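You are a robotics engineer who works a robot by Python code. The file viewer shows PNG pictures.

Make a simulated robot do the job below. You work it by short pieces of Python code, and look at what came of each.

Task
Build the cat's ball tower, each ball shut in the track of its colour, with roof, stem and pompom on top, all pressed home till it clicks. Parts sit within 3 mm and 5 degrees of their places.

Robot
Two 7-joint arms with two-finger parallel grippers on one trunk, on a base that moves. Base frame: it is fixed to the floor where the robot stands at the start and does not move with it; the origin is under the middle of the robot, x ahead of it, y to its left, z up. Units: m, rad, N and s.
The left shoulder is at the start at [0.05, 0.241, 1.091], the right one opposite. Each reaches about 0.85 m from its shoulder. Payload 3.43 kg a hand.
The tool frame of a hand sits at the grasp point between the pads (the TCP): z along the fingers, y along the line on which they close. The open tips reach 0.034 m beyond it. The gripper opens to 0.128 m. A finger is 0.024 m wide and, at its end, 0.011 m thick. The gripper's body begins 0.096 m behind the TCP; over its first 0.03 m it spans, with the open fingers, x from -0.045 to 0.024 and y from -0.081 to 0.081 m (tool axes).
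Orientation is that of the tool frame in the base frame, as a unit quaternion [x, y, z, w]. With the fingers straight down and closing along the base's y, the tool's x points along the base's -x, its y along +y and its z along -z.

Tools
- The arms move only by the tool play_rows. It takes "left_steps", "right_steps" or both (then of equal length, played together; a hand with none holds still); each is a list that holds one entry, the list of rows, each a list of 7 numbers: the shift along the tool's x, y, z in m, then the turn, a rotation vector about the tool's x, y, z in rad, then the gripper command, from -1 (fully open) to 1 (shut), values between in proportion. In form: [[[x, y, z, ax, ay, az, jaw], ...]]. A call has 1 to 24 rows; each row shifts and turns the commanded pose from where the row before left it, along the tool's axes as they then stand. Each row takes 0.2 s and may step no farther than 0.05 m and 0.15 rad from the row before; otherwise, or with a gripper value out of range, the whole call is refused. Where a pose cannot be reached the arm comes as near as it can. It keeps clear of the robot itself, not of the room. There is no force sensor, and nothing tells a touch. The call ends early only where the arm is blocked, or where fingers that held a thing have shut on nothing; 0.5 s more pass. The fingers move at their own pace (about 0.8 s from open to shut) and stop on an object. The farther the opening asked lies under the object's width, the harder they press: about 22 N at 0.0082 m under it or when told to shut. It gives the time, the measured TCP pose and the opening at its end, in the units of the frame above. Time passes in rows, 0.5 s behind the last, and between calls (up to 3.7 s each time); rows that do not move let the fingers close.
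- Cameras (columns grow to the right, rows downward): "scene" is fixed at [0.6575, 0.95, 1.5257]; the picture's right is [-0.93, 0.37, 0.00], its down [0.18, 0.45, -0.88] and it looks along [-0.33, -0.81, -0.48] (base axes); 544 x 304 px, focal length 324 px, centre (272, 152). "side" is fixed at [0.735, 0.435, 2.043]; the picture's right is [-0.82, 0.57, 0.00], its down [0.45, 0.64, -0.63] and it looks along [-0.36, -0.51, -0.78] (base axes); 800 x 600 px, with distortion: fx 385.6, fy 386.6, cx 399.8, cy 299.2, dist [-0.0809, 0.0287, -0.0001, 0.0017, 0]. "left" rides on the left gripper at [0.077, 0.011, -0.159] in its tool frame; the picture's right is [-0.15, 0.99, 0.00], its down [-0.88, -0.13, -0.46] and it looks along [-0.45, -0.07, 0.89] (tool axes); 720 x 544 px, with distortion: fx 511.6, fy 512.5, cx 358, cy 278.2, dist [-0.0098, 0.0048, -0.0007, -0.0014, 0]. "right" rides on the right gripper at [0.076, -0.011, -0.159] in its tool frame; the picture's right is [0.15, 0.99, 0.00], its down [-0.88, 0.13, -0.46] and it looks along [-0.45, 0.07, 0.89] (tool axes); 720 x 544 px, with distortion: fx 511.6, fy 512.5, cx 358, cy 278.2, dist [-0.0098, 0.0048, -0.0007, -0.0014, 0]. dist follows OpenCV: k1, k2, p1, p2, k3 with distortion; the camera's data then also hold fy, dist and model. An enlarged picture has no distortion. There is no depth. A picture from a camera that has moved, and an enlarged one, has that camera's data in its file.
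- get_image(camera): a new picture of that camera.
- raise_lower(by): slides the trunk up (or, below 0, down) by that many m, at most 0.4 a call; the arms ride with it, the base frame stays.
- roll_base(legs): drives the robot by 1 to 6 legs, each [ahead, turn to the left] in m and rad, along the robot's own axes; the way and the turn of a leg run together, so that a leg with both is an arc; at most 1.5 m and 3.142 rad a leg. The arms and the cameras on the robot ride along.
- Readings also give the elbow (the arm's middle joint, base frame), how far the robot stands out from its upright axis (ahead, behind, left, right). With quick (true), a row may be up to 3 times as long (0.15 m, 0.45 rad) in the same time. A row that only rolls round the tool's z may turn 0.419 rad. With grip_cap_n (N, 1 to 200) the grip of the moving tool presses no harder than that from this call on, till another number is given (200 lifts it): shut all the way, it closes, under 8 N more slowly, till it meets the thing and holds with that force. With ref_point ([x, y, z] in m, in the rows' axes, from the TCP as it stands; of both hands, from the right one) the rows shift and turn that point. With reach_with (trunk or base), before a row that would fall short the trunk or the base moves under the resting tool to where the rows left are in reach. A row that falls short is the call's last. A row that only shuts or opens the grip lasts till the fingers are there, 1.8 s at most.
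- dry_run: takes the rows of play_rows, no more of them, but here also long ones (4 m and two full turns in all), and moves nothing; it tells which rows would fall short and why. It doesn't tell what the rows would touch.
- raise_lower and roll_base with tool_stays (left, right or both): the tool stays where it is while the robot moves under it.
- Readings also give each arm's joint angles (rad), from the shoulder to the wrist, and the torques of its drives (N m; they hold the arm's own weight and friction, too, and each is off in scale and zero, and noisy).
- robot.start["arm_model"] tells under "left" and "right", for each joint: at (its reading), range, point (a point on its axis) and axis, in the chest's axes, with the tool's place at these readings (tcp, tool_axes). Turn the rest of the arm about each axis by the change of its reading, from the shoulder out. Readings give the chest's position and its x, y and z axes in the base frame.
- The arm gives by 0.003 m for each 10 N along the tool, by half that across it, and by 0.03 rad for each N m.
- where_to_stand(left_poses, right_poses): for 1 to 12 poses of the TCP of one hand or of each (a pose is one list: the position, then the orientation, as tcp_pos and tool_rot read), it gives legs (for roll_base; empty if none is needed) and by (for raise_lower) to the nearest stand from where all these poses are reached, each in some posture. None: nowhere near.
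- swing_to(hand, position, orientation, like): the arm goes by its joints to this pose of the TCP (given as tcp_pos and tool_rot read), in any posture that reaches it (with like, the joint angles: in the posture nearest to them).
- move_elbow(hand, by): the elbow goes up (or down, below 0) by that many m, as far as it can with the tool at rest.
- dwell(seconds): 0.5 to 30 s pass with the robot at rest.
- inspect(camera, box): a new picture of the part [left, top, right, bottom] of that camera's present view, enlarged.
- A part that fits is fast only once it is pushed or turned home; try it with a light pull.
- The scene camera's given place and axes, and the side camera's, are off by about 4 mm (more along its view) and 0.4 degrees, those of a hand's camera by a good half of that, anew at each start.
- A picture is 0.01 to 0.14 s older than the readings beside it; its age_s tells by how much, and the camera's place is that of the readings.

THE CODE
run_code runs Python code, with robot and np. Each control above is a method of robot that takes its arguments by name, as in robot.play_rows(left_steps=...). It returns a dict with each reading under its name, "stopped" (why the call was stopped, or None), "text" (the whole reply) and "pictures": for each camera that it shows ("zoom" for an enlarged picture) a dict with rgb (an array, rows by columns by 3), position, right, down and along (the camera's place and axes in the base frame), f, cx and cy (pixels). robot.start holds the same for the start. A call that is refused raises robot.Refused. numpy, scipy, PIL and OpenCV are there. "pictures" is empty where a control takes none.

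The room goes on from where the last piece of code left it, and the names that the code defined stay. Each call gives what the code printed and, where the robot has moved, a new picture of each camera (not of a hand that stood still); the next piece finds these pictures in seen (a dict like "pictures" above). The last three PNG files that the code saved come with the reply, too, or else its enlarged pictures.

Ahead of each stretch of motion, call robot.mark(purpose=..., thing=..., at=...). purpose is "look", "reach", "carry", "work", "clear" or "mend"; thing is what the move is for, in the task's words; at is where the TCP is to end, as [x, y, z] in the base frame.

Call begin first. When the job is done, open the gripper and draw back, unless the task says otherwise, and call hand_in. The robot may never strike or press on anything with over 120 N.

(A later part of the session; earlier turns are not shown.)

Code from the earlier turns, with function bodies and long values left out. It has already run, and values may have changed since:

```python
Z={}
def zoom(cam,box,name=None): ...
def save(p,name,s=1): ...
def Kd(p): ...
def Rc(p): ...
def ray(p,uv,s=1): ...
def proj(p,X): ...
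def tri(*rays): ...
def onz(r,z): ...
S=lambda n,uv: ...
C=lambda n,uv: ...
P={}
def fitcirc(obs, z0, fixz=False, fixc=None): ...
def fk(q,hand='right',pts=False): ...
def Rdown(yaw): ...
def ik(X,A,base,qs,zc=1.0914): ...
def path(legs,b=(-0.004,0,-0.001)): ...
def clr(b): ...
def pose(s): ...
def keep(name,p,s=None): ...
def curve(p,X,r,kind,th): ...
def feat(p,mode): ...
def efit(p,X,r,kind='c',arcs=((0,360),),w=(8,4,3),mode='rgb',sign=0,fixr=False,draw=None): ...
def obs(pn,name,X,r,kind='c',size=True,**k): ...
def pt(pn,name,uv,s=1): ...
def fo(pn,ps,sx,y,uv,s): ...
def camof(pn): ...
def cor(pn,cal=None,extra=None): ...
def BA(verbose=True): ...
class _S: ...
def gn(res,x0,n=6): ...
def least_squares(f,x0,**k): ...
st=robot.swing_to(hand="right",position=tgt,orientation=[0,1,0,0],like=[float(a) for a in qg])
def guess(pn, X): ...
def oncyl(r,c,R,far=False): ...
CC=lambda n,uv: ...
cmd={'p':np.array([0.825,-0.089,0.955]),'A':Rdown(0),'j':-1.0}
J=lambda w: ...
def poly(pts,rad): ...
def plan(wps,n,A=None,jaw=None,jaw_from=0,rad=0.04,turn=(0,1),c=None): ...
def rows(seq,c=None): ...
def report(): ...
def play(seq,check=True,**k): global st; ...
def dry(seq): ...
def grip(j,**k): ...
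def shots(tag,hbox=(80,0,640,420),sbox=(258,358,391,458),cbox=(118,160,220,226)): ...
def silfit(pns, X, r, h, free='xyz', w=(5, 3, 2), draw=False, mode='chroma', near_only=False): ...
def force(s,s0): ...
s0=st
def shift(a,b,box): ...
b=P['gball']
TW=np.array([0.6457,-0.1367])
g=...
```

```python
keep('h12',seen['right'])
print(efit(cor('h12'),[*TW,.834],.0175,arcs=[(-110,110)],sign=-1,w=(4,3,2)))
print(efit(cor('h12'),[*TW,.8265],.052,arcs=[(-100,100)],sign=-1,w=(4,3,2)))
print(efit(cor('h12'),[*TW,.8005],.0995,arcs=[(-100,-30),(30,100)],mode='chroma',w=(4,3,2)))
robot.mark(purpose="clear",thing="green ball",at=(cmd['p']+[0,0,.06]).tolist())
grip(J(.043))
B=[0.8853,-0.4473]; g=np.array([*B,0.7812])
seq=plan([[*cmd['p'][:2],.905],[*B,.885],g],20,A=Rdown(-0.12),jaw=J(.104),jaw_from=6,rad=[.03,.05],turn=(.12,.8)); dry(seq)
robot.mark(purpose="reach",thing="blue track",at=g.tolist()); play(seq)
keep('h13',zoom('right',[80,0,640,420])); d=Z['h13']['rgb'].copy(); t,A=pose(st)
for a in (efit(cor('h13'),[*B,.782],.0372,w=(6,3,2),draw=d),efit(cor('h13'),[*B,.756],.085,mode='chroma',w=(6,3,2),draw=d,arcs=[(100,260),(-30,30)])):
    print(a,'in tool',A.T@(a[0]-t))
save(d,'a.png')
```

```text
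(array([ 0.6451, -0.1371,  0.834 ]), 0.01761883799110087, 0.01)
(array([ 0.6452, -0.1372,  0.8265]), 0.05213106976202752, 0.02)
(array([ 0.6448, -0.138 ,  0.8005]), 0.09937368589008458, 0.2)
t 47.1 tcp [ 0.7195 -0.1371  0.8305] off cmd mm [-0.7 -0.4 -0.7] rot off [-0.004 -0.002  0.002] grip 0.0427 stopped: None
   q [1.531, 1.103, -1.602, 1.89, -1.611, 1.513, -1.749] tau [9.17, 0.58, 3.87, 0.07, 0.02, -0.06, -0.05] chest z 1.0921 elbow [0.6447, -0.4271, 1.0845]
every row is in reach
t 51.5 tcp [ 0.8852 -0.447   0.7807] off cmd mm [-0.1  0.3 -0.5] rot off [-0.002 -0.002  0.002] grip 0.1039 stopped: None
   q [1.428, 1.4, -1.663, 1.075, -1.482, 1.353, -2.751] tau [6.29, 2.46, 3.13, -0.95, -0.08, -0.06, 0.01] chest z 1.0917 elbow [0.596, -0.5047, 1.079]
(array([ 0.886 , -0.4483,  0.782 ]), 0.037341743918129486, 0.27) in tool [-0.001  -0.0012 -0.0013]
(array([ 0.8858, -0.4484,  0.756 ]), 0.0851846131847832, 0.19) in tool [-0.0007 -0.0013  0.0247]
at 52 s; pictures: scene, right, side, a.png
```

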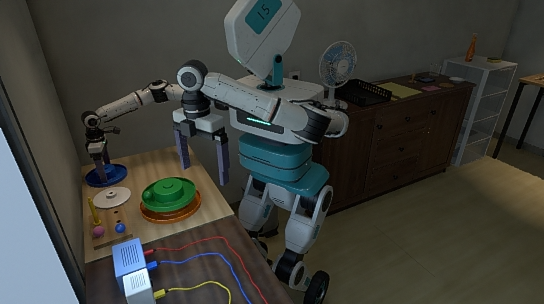

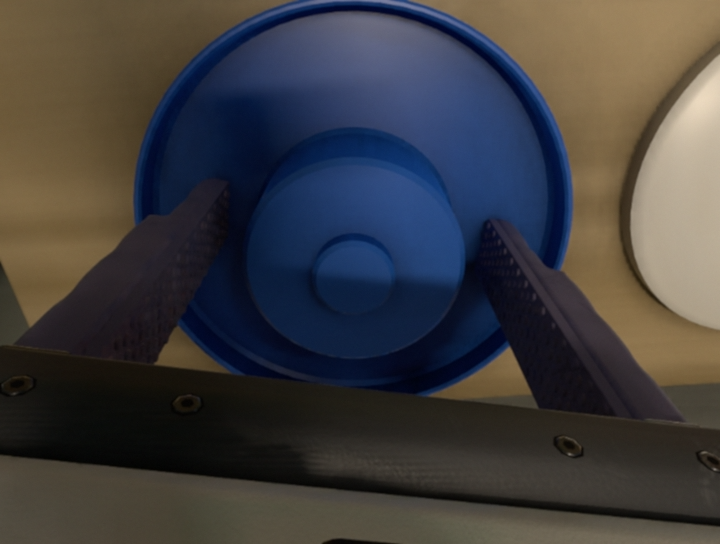

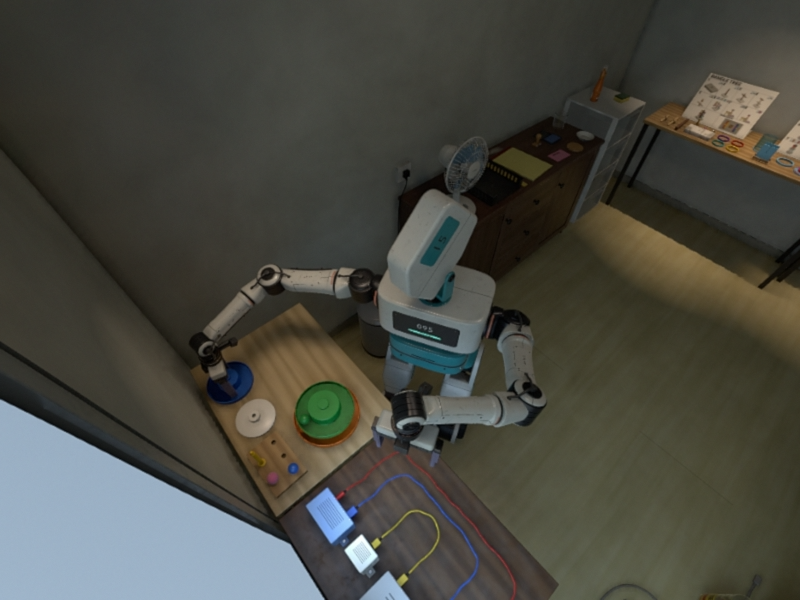

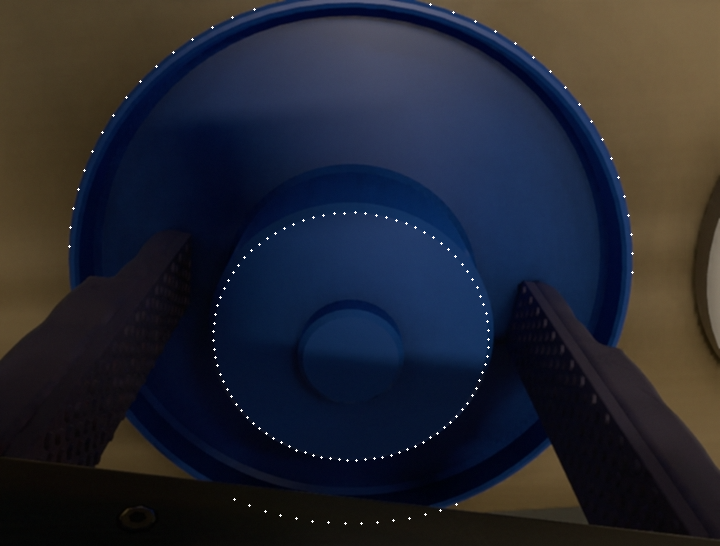

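```python
robot.mark(purpose="reach",thing="blue track",at=cmd['p'].tolist())
grip(1.0,grip_cap_n=200)
keep('h14',zoom('right',[80,0,640,420])); t,A=pose(st)
a=efit(cor('h14'),[*B,t[2]+.0013],.0372,w=(6,3,2)); off=A.T@(a[0]-t); print(a,off)
TW=np.array([0.6452,-0.1371])
if 0.073<st['right_grip_width']<0.082 and abs(off[0])<.003:
    g=np.array([TW[0]+off[0]+0.0003,TW[1]-off[1]+0.0004,0.8808])
    robot.mark(purpose="carry",thing="blue track",at=[g[0],g[1],0.8685])
    play(plan([[*cmd['p'][:2],.9],[*g[:2],.902],g],20,A=Rdown(0),rad=[.07,.02],turn=(.12,.85)))
    shots('15',cbox=(118,156,220,226))
    print('blue now',silfit(['s15','c15'],[*TW,.84],.0853,.0152,'xyzrh'),silfit(['s15','c15'],[*TW,.84],.0855,.0152,'xyz'))
    print('green now',silfit(['s15','c15'],[*TW,.784],.1001,.0152,'xyz',near_only=True),'before',silfit(['s11','c11'],[*TW,.784],.1001,.0152,'xyz',near_only=True))
    t,A=pose(st)
    for a in (efit(cor('h15'),[*TW,t[2]+.0013],.0372,w=(4,2,2)),efit(cor('h15'),[*TW,.757],.1143,mode='chroma',w=(4,3,2),arcs=[(110,250)],fixr=True)):
        print(a,'in tool',A.T@(a[0]-t))
    save(Z['c15'],'b.png',1.5)
```

```text
t 52.7 tcp [ 0.8852 -0.4471  0.7806] off cmd mm [-0.1  0.2 -0.6] rot off [-0.002 -0.002  0.002] grip 0.0771 stopped: None
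   q [1.428, 1.4, -1.663, 1.075, -1.484, 1.353, -2.751] tau [6.41, 2.38, 3.01, -1.33, 0.01, -0.1, -0.05] chest z 1.0917 elbow [0.596, -0.5047, 1.079]
(array([ 0.8862, -0.4472,  0.7819]), 0.0373416638680698, 0.29) [-0.001   0.     -0.0013]
t 57.0 tcp [ 0.6434 -0.1363  0.8806] off cmd mm [-1.1  0.4 -0.2] rot off [-0.002  0.004  0.   ] grip 0.0771 stopped: None
   q [1.642, 1.134, -1.562, 2.161, -1.503, 1.614, -1.506] tau [7.83, 0.01, 3.5, -0.8, -0.06, -0.1, -0.09] chest z 1.0919 elbow [0.6435, -0.4362, 1.1026]
blue now (array([ 0.6454, -0.1387,  0.8393,  0.0851,  0.0172]), 383, 0.21) (array([ 0.6453, -0.1391,  0.8395,  0.0855,  0.0152]), 391, 0.23)
green now (array([ 0.6456, -0.138 ,  0.7844,  0.1001,  0.0152]), 195, 0.1) before (array([ 0.6455, -0.138 ,  0.7844,  0.1001,  0.0152]), 195, 0.1)
(array([ 0.6452, -0.1369,  0.8819]), 0.03827132210646608, 0.5) in tool [-0.0018 -0.0006 -0.0013]
(array([ 0.6458, -0.1363,  0.757 ]), 0.1143, 0.25) in tool [-0.0029  0.0003  0.1236]
at 57 s; pictures: scene, right, side, b.png
```

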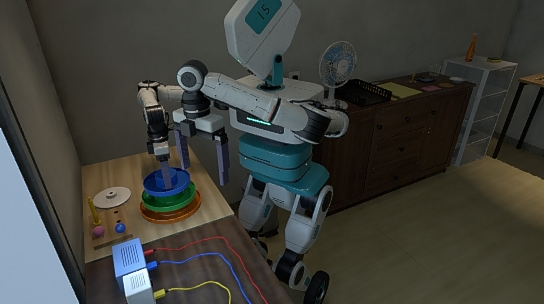

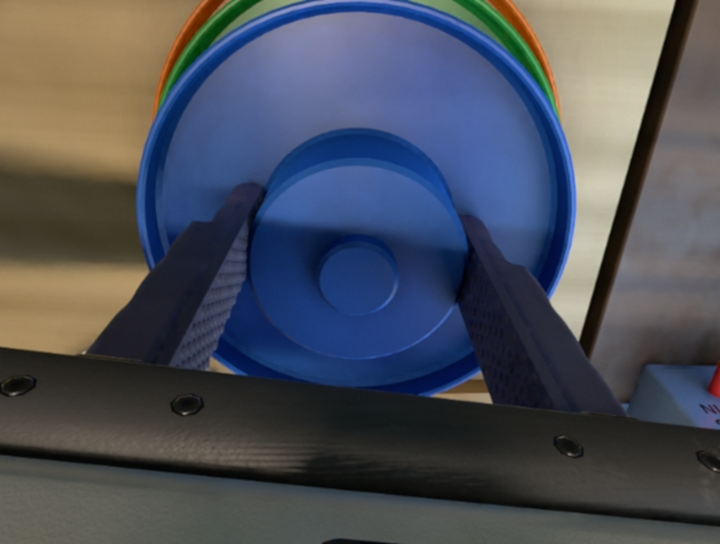

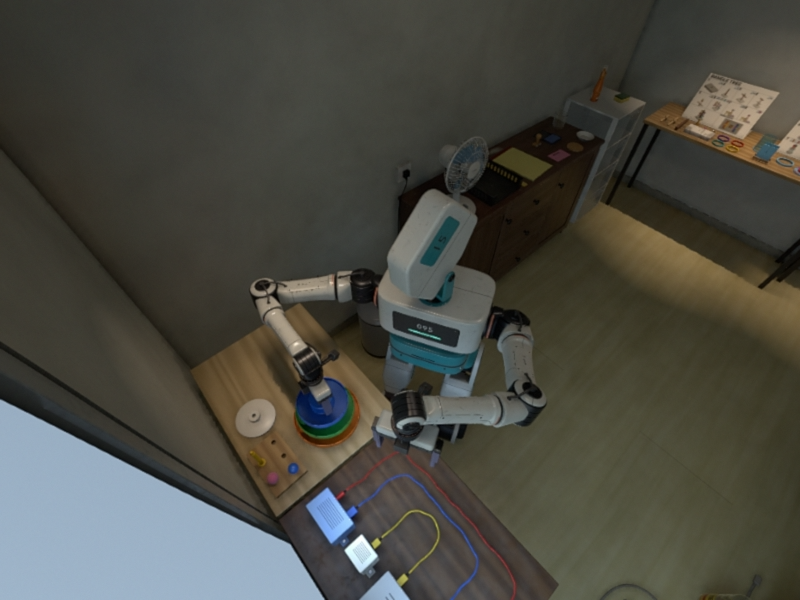

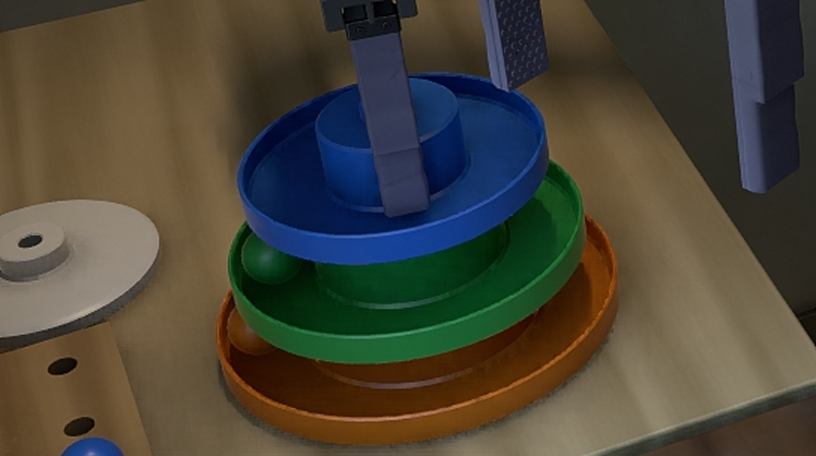

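```python
s0=st
g=cmd['p']+[0.0003,0.0005,-0.0215]
robot.mark(purpose="work",thing="blue track",at=[g[0],g[1],0.869])
play(plan([[g[0],g[1],cmd['p'][2]-.003],g],10,rad=.001)); print('force',force(st,s0))
shots('16',cbox=(118,156,220,226))
print('blue now',silfit(['s16','c16'],[*TW,.829],.0855,.0152,'xyz'))
print('green now',silfit(['s16','c16'],[*TW,.784],.1001,.0152,'xyz',near_only=True))
save(Z['c16'],'b.png',1.5)
```

```text
t 59.2 tcp [ 0.644  -0.1355  0.8695] off cmd mm [-0.8  0.7 10.2] rot off [ 0.    -0.002  0.002] grip 0.0772 stopped: None
   q [1.611, 1.133, -1.571, 2.159, -1.538, 1.592, -1.511] tau [1.89, 0.28, -0.95, -1.58, -1.08, -0.86, -0.05] chest z 1.0916 elbow [0.6448, -0.4342, 1.0975]
force [  3.9   2.5 -20.5]
blue now (array([ 0.6457, -0.138 ,  0.8292,  0.0855,  0.0152]), 395, 0.33)
green now (array([ 0.6456, -0.1379,  0.7843,  0.1001,  0.0152]), 194, 0.1)
at 59 s; pictures: scene, right, side, b.png
```

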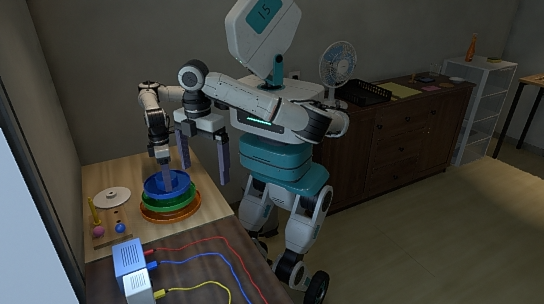

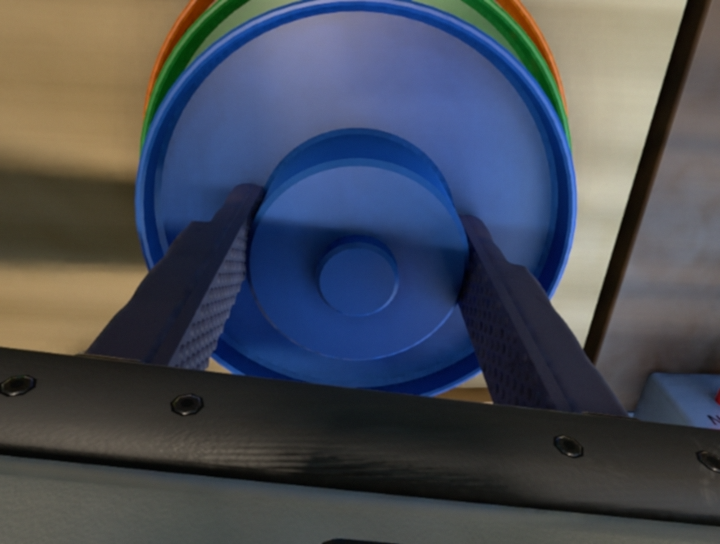

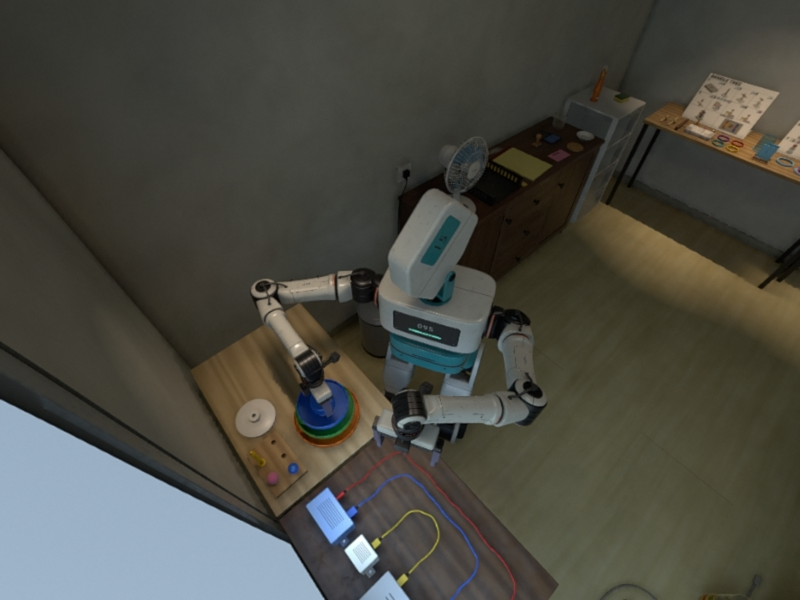

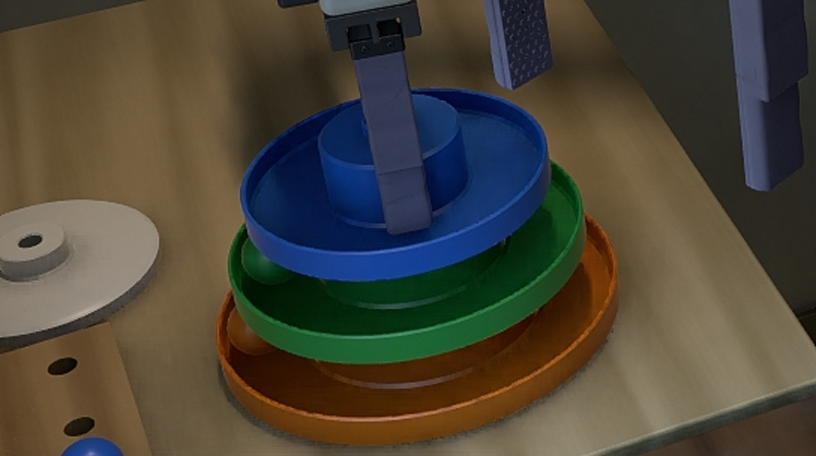

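```python
g=np.r_[cmd['p'][:2],0.8745]
robot.mark(purpose="work",thing="blue track",at=g.tolist())
play(plan([g],5)); print('force',force(st,s0))
shots('17',cbox=(118,156,220,226))
print('blue now',silfit(['s17','c17'],[*TW,.832],.0855,.0152,'xyz'))
print('green now',silfit(['s17','c17'],[*TW,.786],.1001,.0152,'xyz',near_only=True))
print('orange now',silfit(['s17','c17'],[*TW,.742],.1143,.017,'xyz',near_only=True))
save(np.vstack([Z['c16']['rgb'],Z['c17']['rgb']]),'a.png',1.3)
```

```text
t 60.7 tcp [ 0.6443 -0.136   0.8722] off cmd mm [-0.5  0.2 -2.3] rot off [-0.     0.004 -0.002] grip 0.0769 stopped: None
   q [1.616, 1.131, -1.562, 2.157, -1.524, 1.6, -1.506] tau [9.69, -0.36, 4.96, -1.04, -0.03, -0.06, -0.05] chest z 1.0898 elbow [0.6452, -0.4372, 1.1007]
force [0.1 0.6 5.2]
blue now (array([ 0.646 , -0.1373,  0.8333,  0.0855,  0.0152]), 403, 0.44)
green now (array([ 0.6457, -0.1378,  0.787 ,  0.1001,  0.0152]), 196, 0.1)
orange now (array([ 0.6455, -0.1372,  0.7417,  0.1143,  0.017 ]), 200, 0.2)
at 61 s; pictures: scene, side, a.png
```

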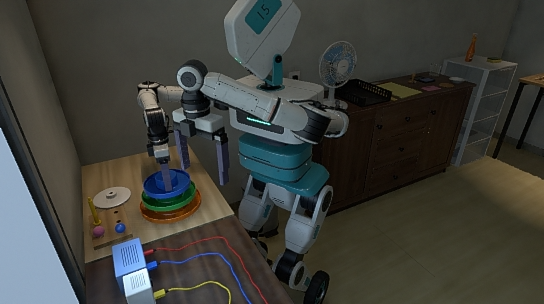

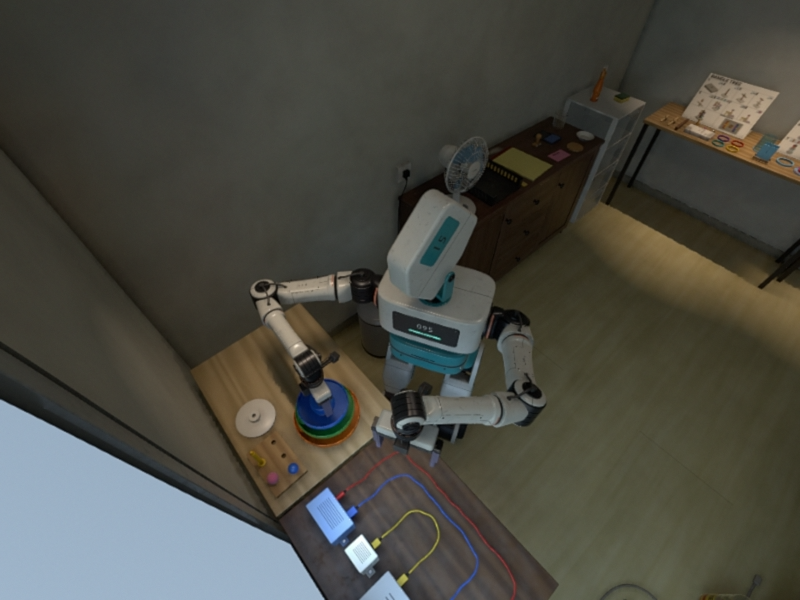

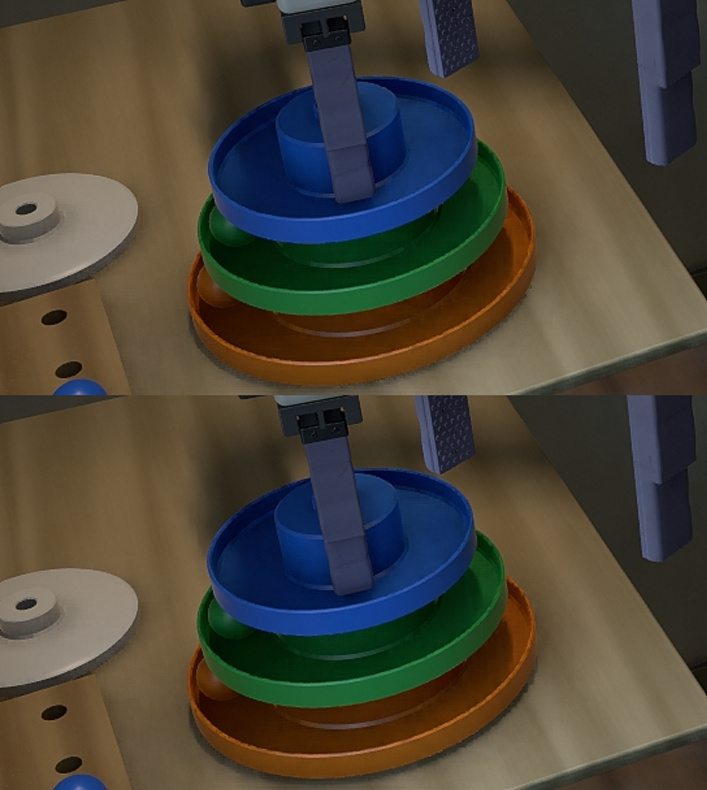

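```python
g=np.r_[cmd['p'][:2],0.869]
robot.mark(purpose="work",thing="blue track",at=g.tolist()); play(plan([g],3))
robot.mark(purpose="clear",thing="blue track",at=[g[0],g[1],.94]); grip(J(.096))
b=P['bball']; g=np.array([b[0],b[1],b[2]+0.026])
robot.mark(purpose="reach",thing="blue ball",at=g.tolist())
play(plan([[*cmd['p'][:2],.943],[*g[:2],.91],g],19,jaw=J(.048),jaw_from=6,rad=[.03,.055]))
keep('s18',zoom('side',(258,358,391,458))); keep('c18',zoom('scene',(118,156,220,226)))
print('blue now',silfit(['s18','c18'],[*TW,.829],.0855,.0152,'xyz'))
print('green now',silfit(['s18','c18'],[*TW,.784],.1001,.0152,'xyz',near_only=True))
print('orange now',silfit(['s18','c18'],[*TW,.74],.1143,.017,'xyz',near_only=True))
save(Z['c18'],'a.png',1.5)
```

```text
t 61.4 tcp [ 0.6455 -0.1358  0.8688] off cmd mm [ 0.7  0.4 -0.2] rot off [ 0.002 -0.002  0.   ] grip 0.0769 stopped: None
   q [1.609, 1.134, -1.566, 2.162, -1.538, 1.593, -1.504] tau [7.74, -0.28, 3.79, -1.3, 0.1, -0.33, -0.18] chest z 1.09 elbow [0.6437, -0.4358, 1.096]
t 62.3 tcp [ 0.6446 -0.1353  0.869 ] off cmd mm [-0.2  0.9  0. ] rot off [ 0.    -0.002  0.   ] grip 0.0963 stopped: None
   q [1.609, 1.133, -1.567, 2.164, -1.539, 1.593, -1.501] tau [7.27, -0.32, 2.96, -1.04, 0.01, 0.0, -0.02] chest z 1.0899 elbow [0.6444, -0.4325, 1.0984]
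t 66.4 tcp [ 0.8239 -0.0285  0.7964] off cmd mm [-0.2  1.3  0.5] rot off [-0.002 -0.004 -0.002] grip 0.0479 stopped: None
   q [1.489, 0.637, -1.621, 1.148, -1.593, 1.454, -2.021] tau [13.18, 1.14, 3.46, 0.03, -0.08, -0.1, -0.02] chest z 1.0899 elbow [0.6742, -0.2877, 1.0673]
blue now (array([ 0.6464, -0.138 ,  0.83  ,  0.0855,  0.0152]), 436, 0.36)
green now (array([ 0.6464, -0.1381,  0.7844,  0.1001,  0.0152]), 188, 0.1)
orange now (array([ 0.6465, -0.1374,  0.7396,  0.1143,  0.017 ]), 203, 0.2)
at 66 s; pictures: scene, right, side, a.png
```

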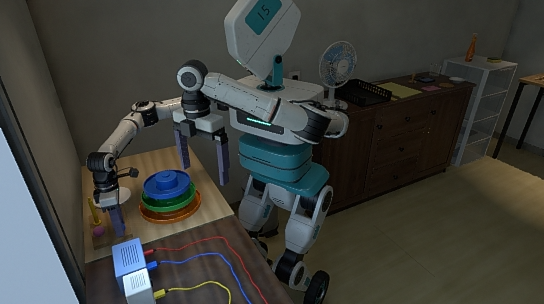

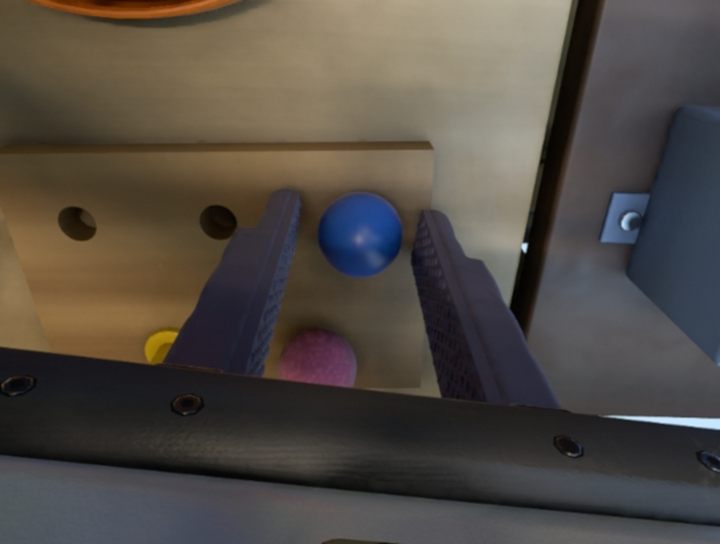

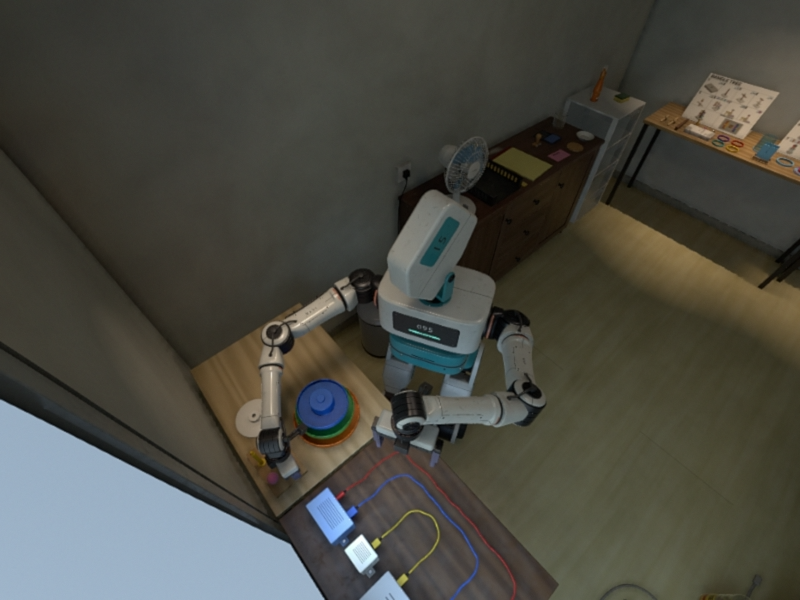

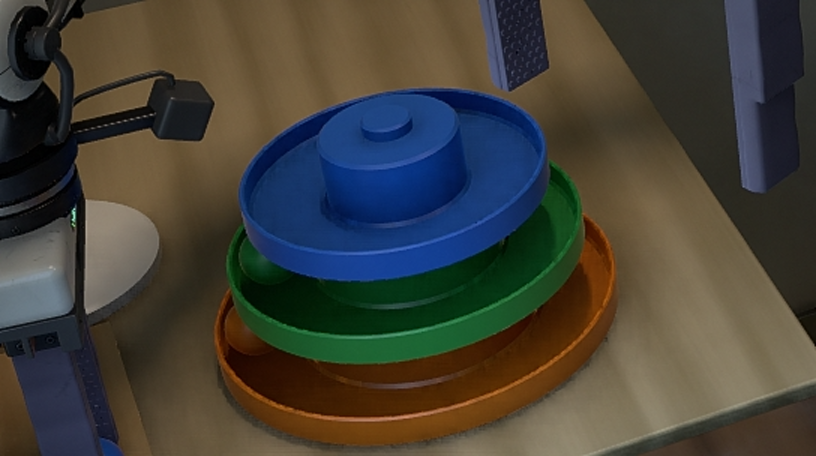

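```python
robot.mark(purpose="reach",thing="blue ball",at=cmd['p'].tolist())
grip(1.0,grip_cap_n=14)
TW=np.array([0.6461,-0.1371])
if 0.028<st['right_grip_width']<0.036:
    g=np.array([TW[0]+0.0595,TW[1],0.8753])
    seq=plan([[*cmd['p'][:2],.915],[*g[:2],.925],g],17,rad=[.06,.022])
    robot.mark(purpose="carry",thing="blue ball",at=g.tolist()); play(seq)
    keep('h19',zoom('right',[120,0,680,320])); d=Z['h19']['rgb'].copy()
    print(efit(cor('h19'),[*TW,.8785],.0127,sign=0,w=(4,3,2),draw=d))
    print(efit(cor('h19'),[*TW,.871],.0373,arcs=[(-110,110)],sign=0,w=(4,3,2),draw=d))
    print(efit(cor('h19'),[*TW,.845],.085,arcs=[(-100,-35),(35,100)],mode='chroma',w=(4,3,2),draw=d)); save(d,'a.png')
```

```text
t 67.6 tcp [ 0.8239 -0.0284  0.7962] off cmd mm [-0.2  1.4  0.3] rot off [-0.002 -0.004 -0.002] grip 0.0326 stopped: None
   q [1.489, 0.639, -1.621, 1.148, -1.595, 1.454, -2.021] tau [13.35, 0.76, 3.5, -0.5, -0.03, -0.05, -0.07] chest z 1.0899 elbow [0.6734, -0.2908, 1.0663]
t 71.4 tcp [ 0.7057 -0.1378  0.8761] off cmd mm [ 0.1 -0.7  0.8] rot off [-0.002 -0.004 -0.002] grip 0.0326 stopped: None
   q [1.623, 1.114, -1.566, 1.95, -1.536, 1.611, -1.698] tau [7.54, -0.21, 3.13, -1.11, -0.01, -0.09, -0.1] chest z 1.0903 elbow [0.6452, -0.4308, 1.1016]
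(array([ 0.6463, -0.1365,  0.8785]), 0.012577020757083578, 0.01)
(array([ 0.6462, -0.1366,  0.871 ]), 0.037099199137116415, 0.03)
(array([ 0.6461, -0.1367,  0.845 ]), 0.08506418276456286, 0.19)
at 71 s; pictures: scene, right, side, a.png
```

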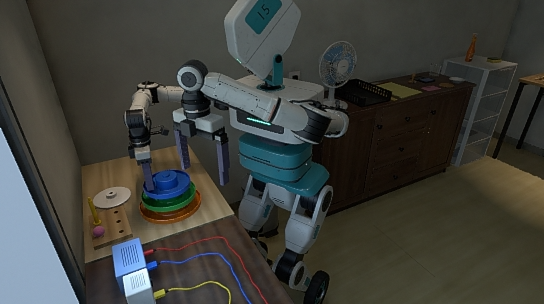

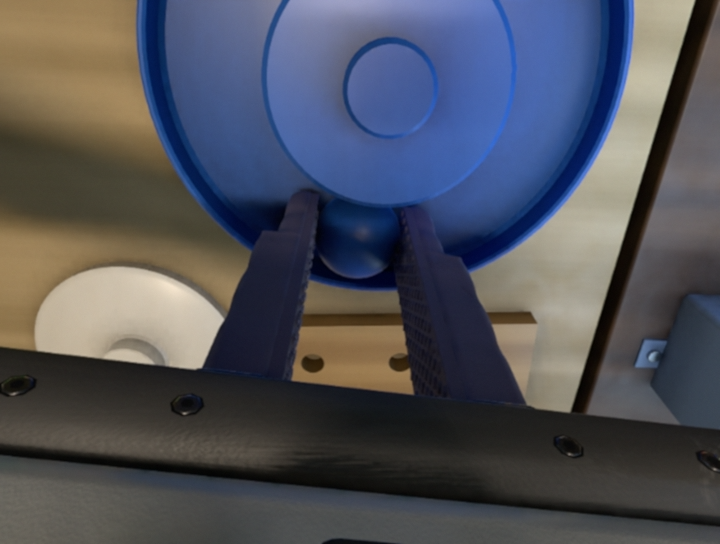

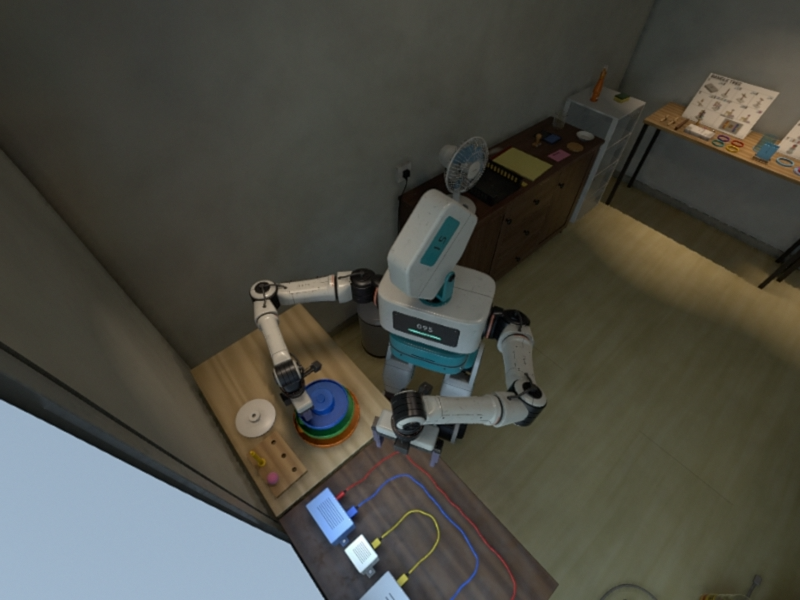

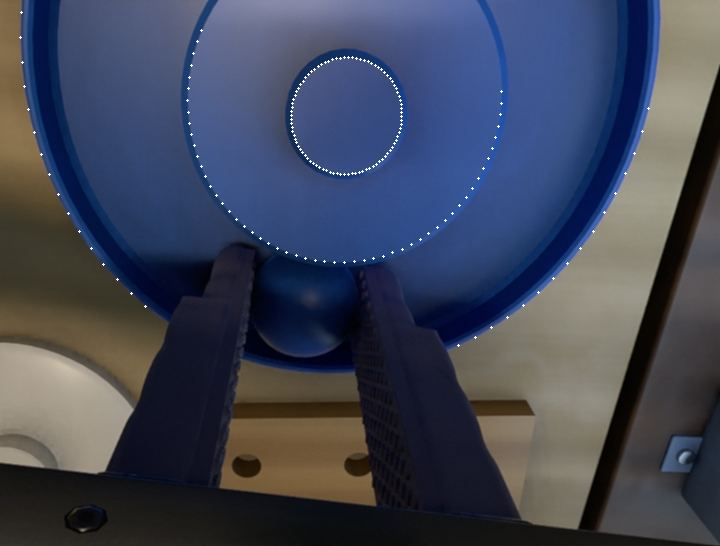

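```python
TW=np.array([0.6461,-0.1368])
robot.mark(purpose="clear",thing="blue ball",at=(cmd['p']+[0,0,.06]).tolist())
grip(J(.042))
RF=[0.860,-0.2669]; g=np.array([*RF,0.7885])
seq=plan([[*cmd['p'][:2],.945],[*RF,.895],g],18,jaw=J(.062),jaw_from=6,rad=[.025,.055]); dry(seq)
robot.mark(purpose="reach",thing="roof",at=g.tolist()); play(seq)
keep('h20',zoom('right',[120,20,600,400])); d=Z['h20']['rgb'].copy(); t,A=pose(st)
for a in (efit(cor('h20'),[*RF,.766],.0068,sign=1,w=(6,3,2),draw=d),efit(cor('h20'),[*RF,.7475],.07,mode='chroma',w=(6,3,2),draw=d,arcs=[(100,260),(-45,45)])):
    print(a,'in tool',A.T@(a[0]-t))
save(d,'a.png'); save(keep('c20',zoom('scene',[75,170,165,220])),'b.png',2)
```

```text
t 72.2 tcp [ 0.7058 -0.1384  0.8739] off cmd mm [ 0.2 -1.3 -1.4] rot off [ 0.     0.    -0.002] grip 0.0414 stopped: None
   q [1.62, 1.115, -1.566, 1.946, -1.532, 1.607, -1.703] tau [8.85, 0.33, 4.0, -0.69, 0.0, -0.08, -0.05] chest z 1.0902 elbow [0.6458, -0.4319, 1.0982]
every row is in reach
t 76.1 tcp [ 0.8605 -0.2675  0.7888] off cmd mm [ 0.5 -0.6  0.3] rot off [ 0.002 -0.002 -0.002] grip 0.0618 stopped: None
   q [1.428, 1.204, -1.59, 1.358, -1.588, 1.408, -2.379] tau [8.79, 1.76, 3.79, -0.94, -0.05, -0.1, -0.1] chest z 1.0926 elbow [0.6317, -0.4586, 1.0734]
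(array([ 0.8599, -0.2672,  0.766 ]), 0.0070290217137451766, 0.37) in tool [0.0006 0.0003 0.0228]
(array([ 0.8606, -0.2672,  0.7475]), 0.06923286306141323, 0.03) in tool [-0.      0.0003  0.0413]
at 76 s; pictures: scene, right, side, a.png, b.png
```

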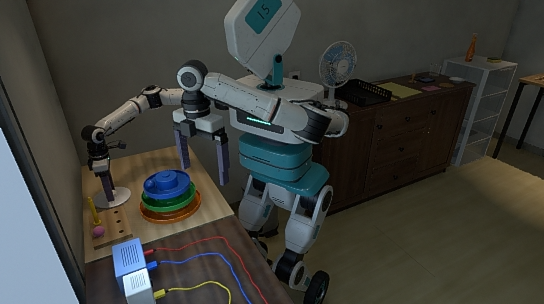

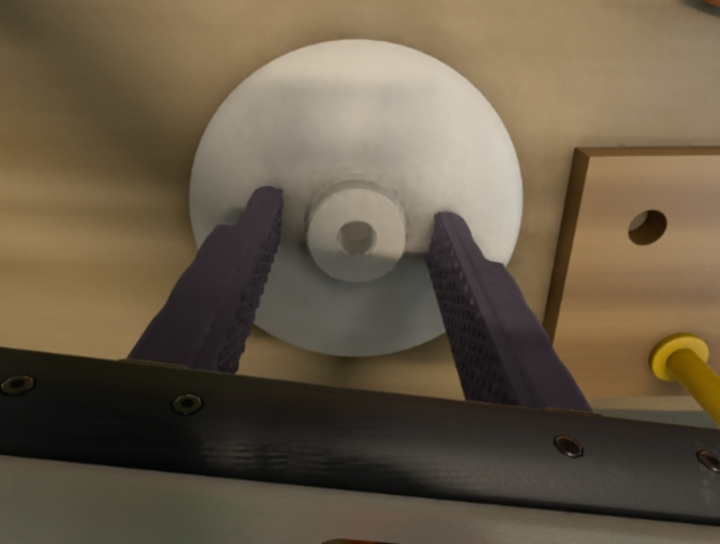

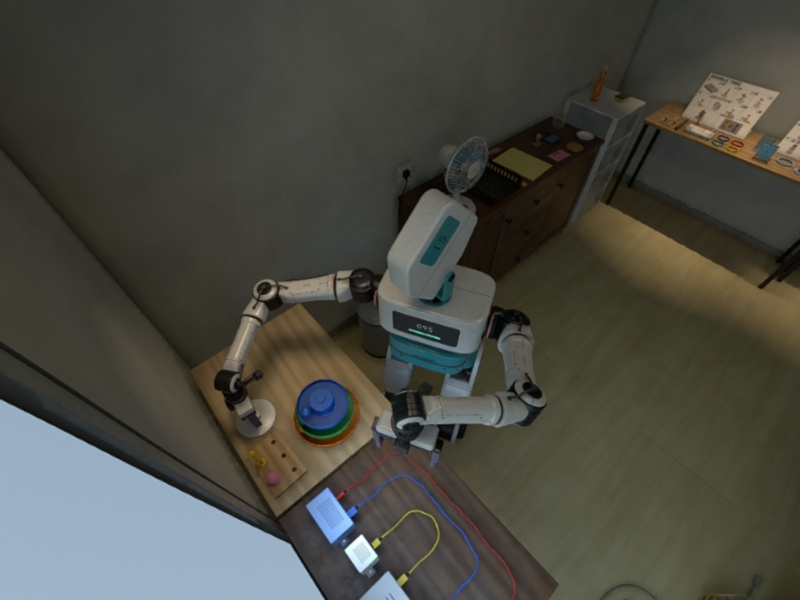

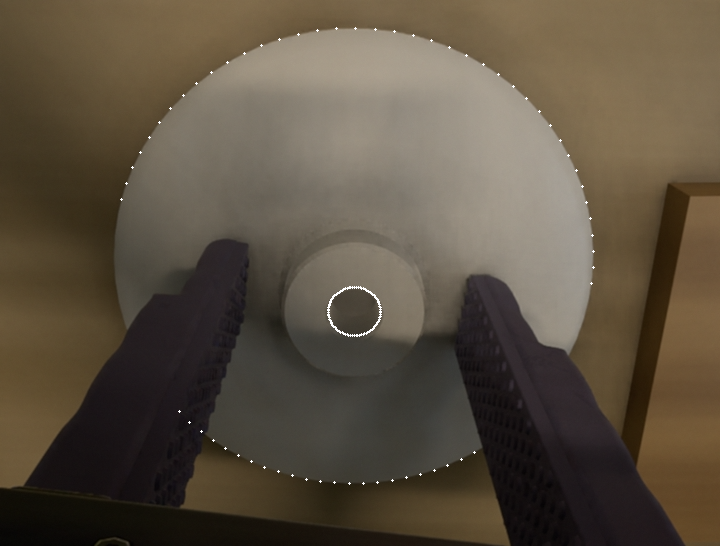

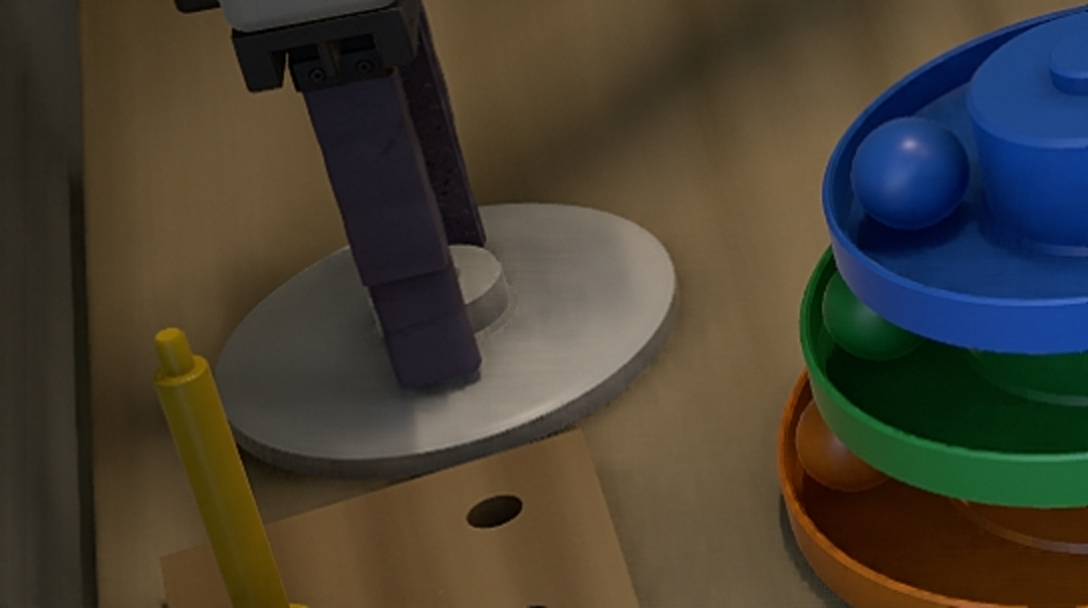

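```python
robot.mark(purpose="reach",thing="roof",at=cmd['p'].tolist())
grip(1.0,grip_cap_n=200)
keep('h21',zoom('right',[120,20,600,400])); t,A=pose(st)
a=efit(cor('h21'),[*RF,t[2]-.0413],.07,mode='chroma',w=(6,3,2),arcs=[(100,260),(-30,30)]); off=A.T@(a[0]-t); print(a,off)
if 0.036<st['right_grip_width']<0.043 and abs(off[0])<.003:
    g=np.array([TW[0]+off[0]+0.0004,TW[1]-off[1]+0.0004,0.9332])
    robot.mark(purpose="carry",thing="roof",at=[g[0],g[1],0.9216])
    play(plan([[*cmd['p'][:2],.952],[*g[:2],.955],g],19,rad=[.065,.02]))
    shots('22',hbox=(100,0,620,390),cbox=(112,150,222,226))
    t,A=pose(st); d=Z['h22']['rgb'].copy()
    for a in (efit(cor('h22'),[*TW,t[2]-.0413],.0693,mode='chroma',w=(4,3,2),arcs=[(100,260),(-15,15)],draw=d),efit(cor('h22'),[*TW,.845],.085,mode='chroma',w=(4,3,2),arcs=[(95,265)],draw=d)):
        print(a,'in tool',A.T@(a[0]-t))
    print('roof',silfit(['s22','c22'],[*TW,.885],.07,.0075,'xyzrh'))
    print('blue now',silfit(['s22','c22'],[*TW,.829],.0855,.0152,'xyz',near_only=True))
    save(d,'a.png');save(Z['c22'],'b.png',1.5)
```

```text
t 77.2 tcp [ 0.8606 -0.2676  0.7887] off cmd mm [ 0.6 -0.7  0.2] rot off [ 0.002 -0.002 -0.002] grip 0.0388 stopped: None
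   q [1.426, 1.204, -1.59, 1.356, -1.588, 1.408, -2.379] tau [9.06, 2.01, 3.73, -0.06, -0.11, -0.03, -0.01] chest z 1.0926 elbow [0.6317, -0.4586, 1.0734]
(array([ 0.8606, -0.267 ,  0.7474]), 0.06927365819564503, 0.03) [0.0001 0.0005 0.0413]
t 81.3 tcp [ 0.6451 -0.1383  0.9328] off cmd mm [-1.5 -1.4 -0.4] rot off [ 0.002 -0.002 -0.002] grip 0.0388 stopped: None
   q [1.756, 1.119, -1.503, 2.122, -1.379, 1.724, -1.511] tau [7.8, -0.41, 3.33, -1.78, -0.05, -0.09, -0.06] chest z 1.0892 elbow [0.6398, -0.4371, 1.1197]
(array([ 0.6455, -0.1374,  0.8915]), 0.06948671590814422, 0.26) in tool [-0.0004  0.0008  0.0413]
(array([ 0.6473, -0.1362,  0.845 ]), 0.08584516138968075, 0.29) in tool [-0.002   0.002   0.0878]
roof (array([ 0.6464, -0.1391,  0.8819,  0.07  ,  0.0091]), 365, 0.17)
blue now (array([ 0.6465, -0.1385,  0.8285,  0.0855,  0.0152]), 200, 0.13)
at 81 s; pictures: scene, right, side, a.png, b.png
```

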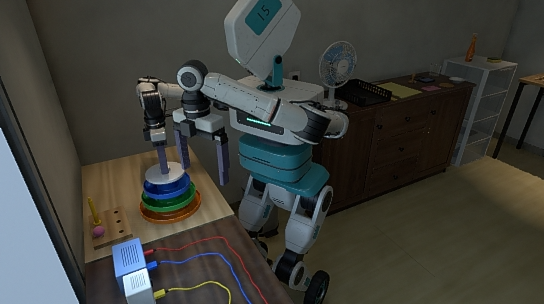

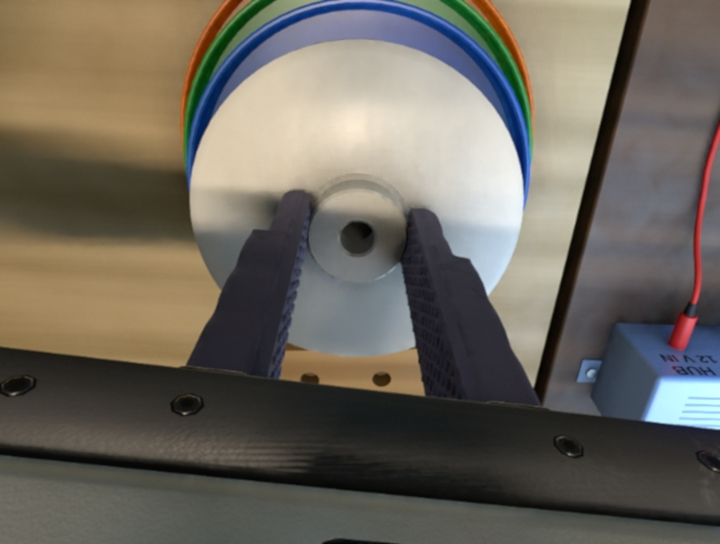

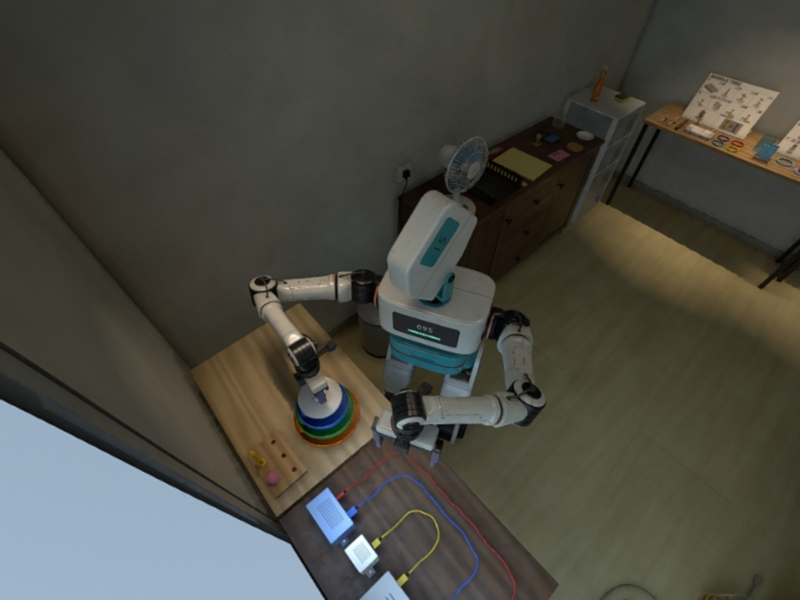

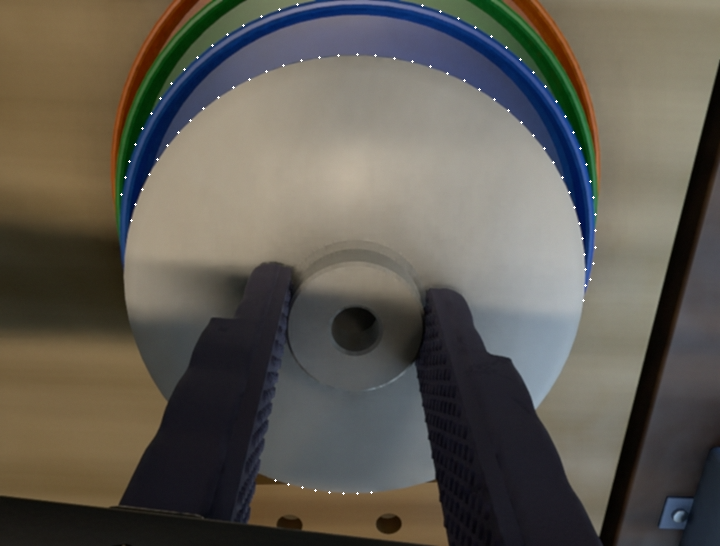

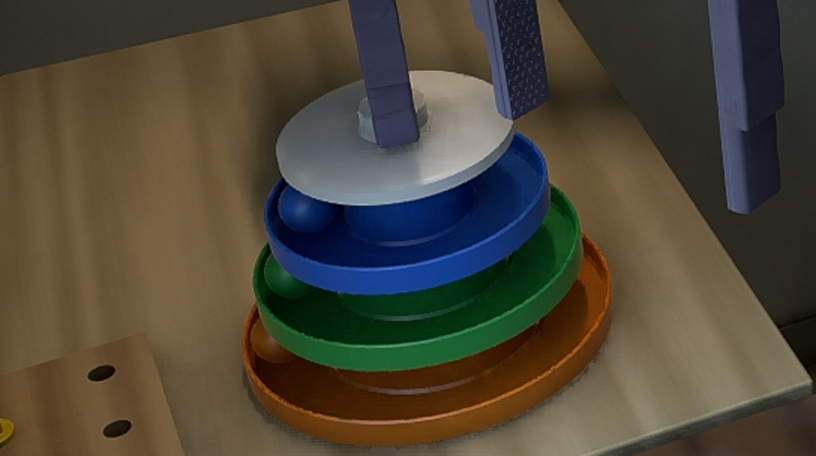

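```python
s0=st
g=cmd['p']+[0.0003,0.0008,-0.0205]
robot.mark(purpose="work",thing="roof",at=[g[0],g[1],0.9216])
play(plan([[g[0],g[1],cmd['p'][2]-.002],g],10,rad=.001)); print('force',force(st,s0))
shots('23',hbox=(100,0,620,390),cbox=(112,150,222,226))
print('roof',silfit(['s23','c23'],[*TW,.872],.07,.0091,'xyz'))
print('blue now',silfit(['s23','c23'],[*TW,.829],.0855,.0152,'xyz',near_only=True))
save(Z['c23'],'b.png',1.5)
```

```text
t 83.4 tcp [ 0.6478 -0.1349  0.9219] off cmd mm [0.9 1.2 9.2] rot off [ 0.002 -0.008 -0.006] grip 0.0388 stopped: None
   q [1.728, 1.119, -1.511, 2.129, -1.41, 1.702, -1.506] tau [2.01, -1.82, -0.96, -1.07, -0.42, -0.68, -0.16] chest z 1.0892 elbow [0.6431, -0.4359, 1.1125]
force [  0.3   4.6 -18.8]
roof (array([ 0.6465, -0.1378,  0.8734,  0.07  ,  0.0091]), 357, 0.17)
blue now (array([ 0.6465, -0.1384,  0.8285,  0.0855,  0.0152]), 200, 0.11)
at 83 s; pictures: scene, right, side, b.png
```

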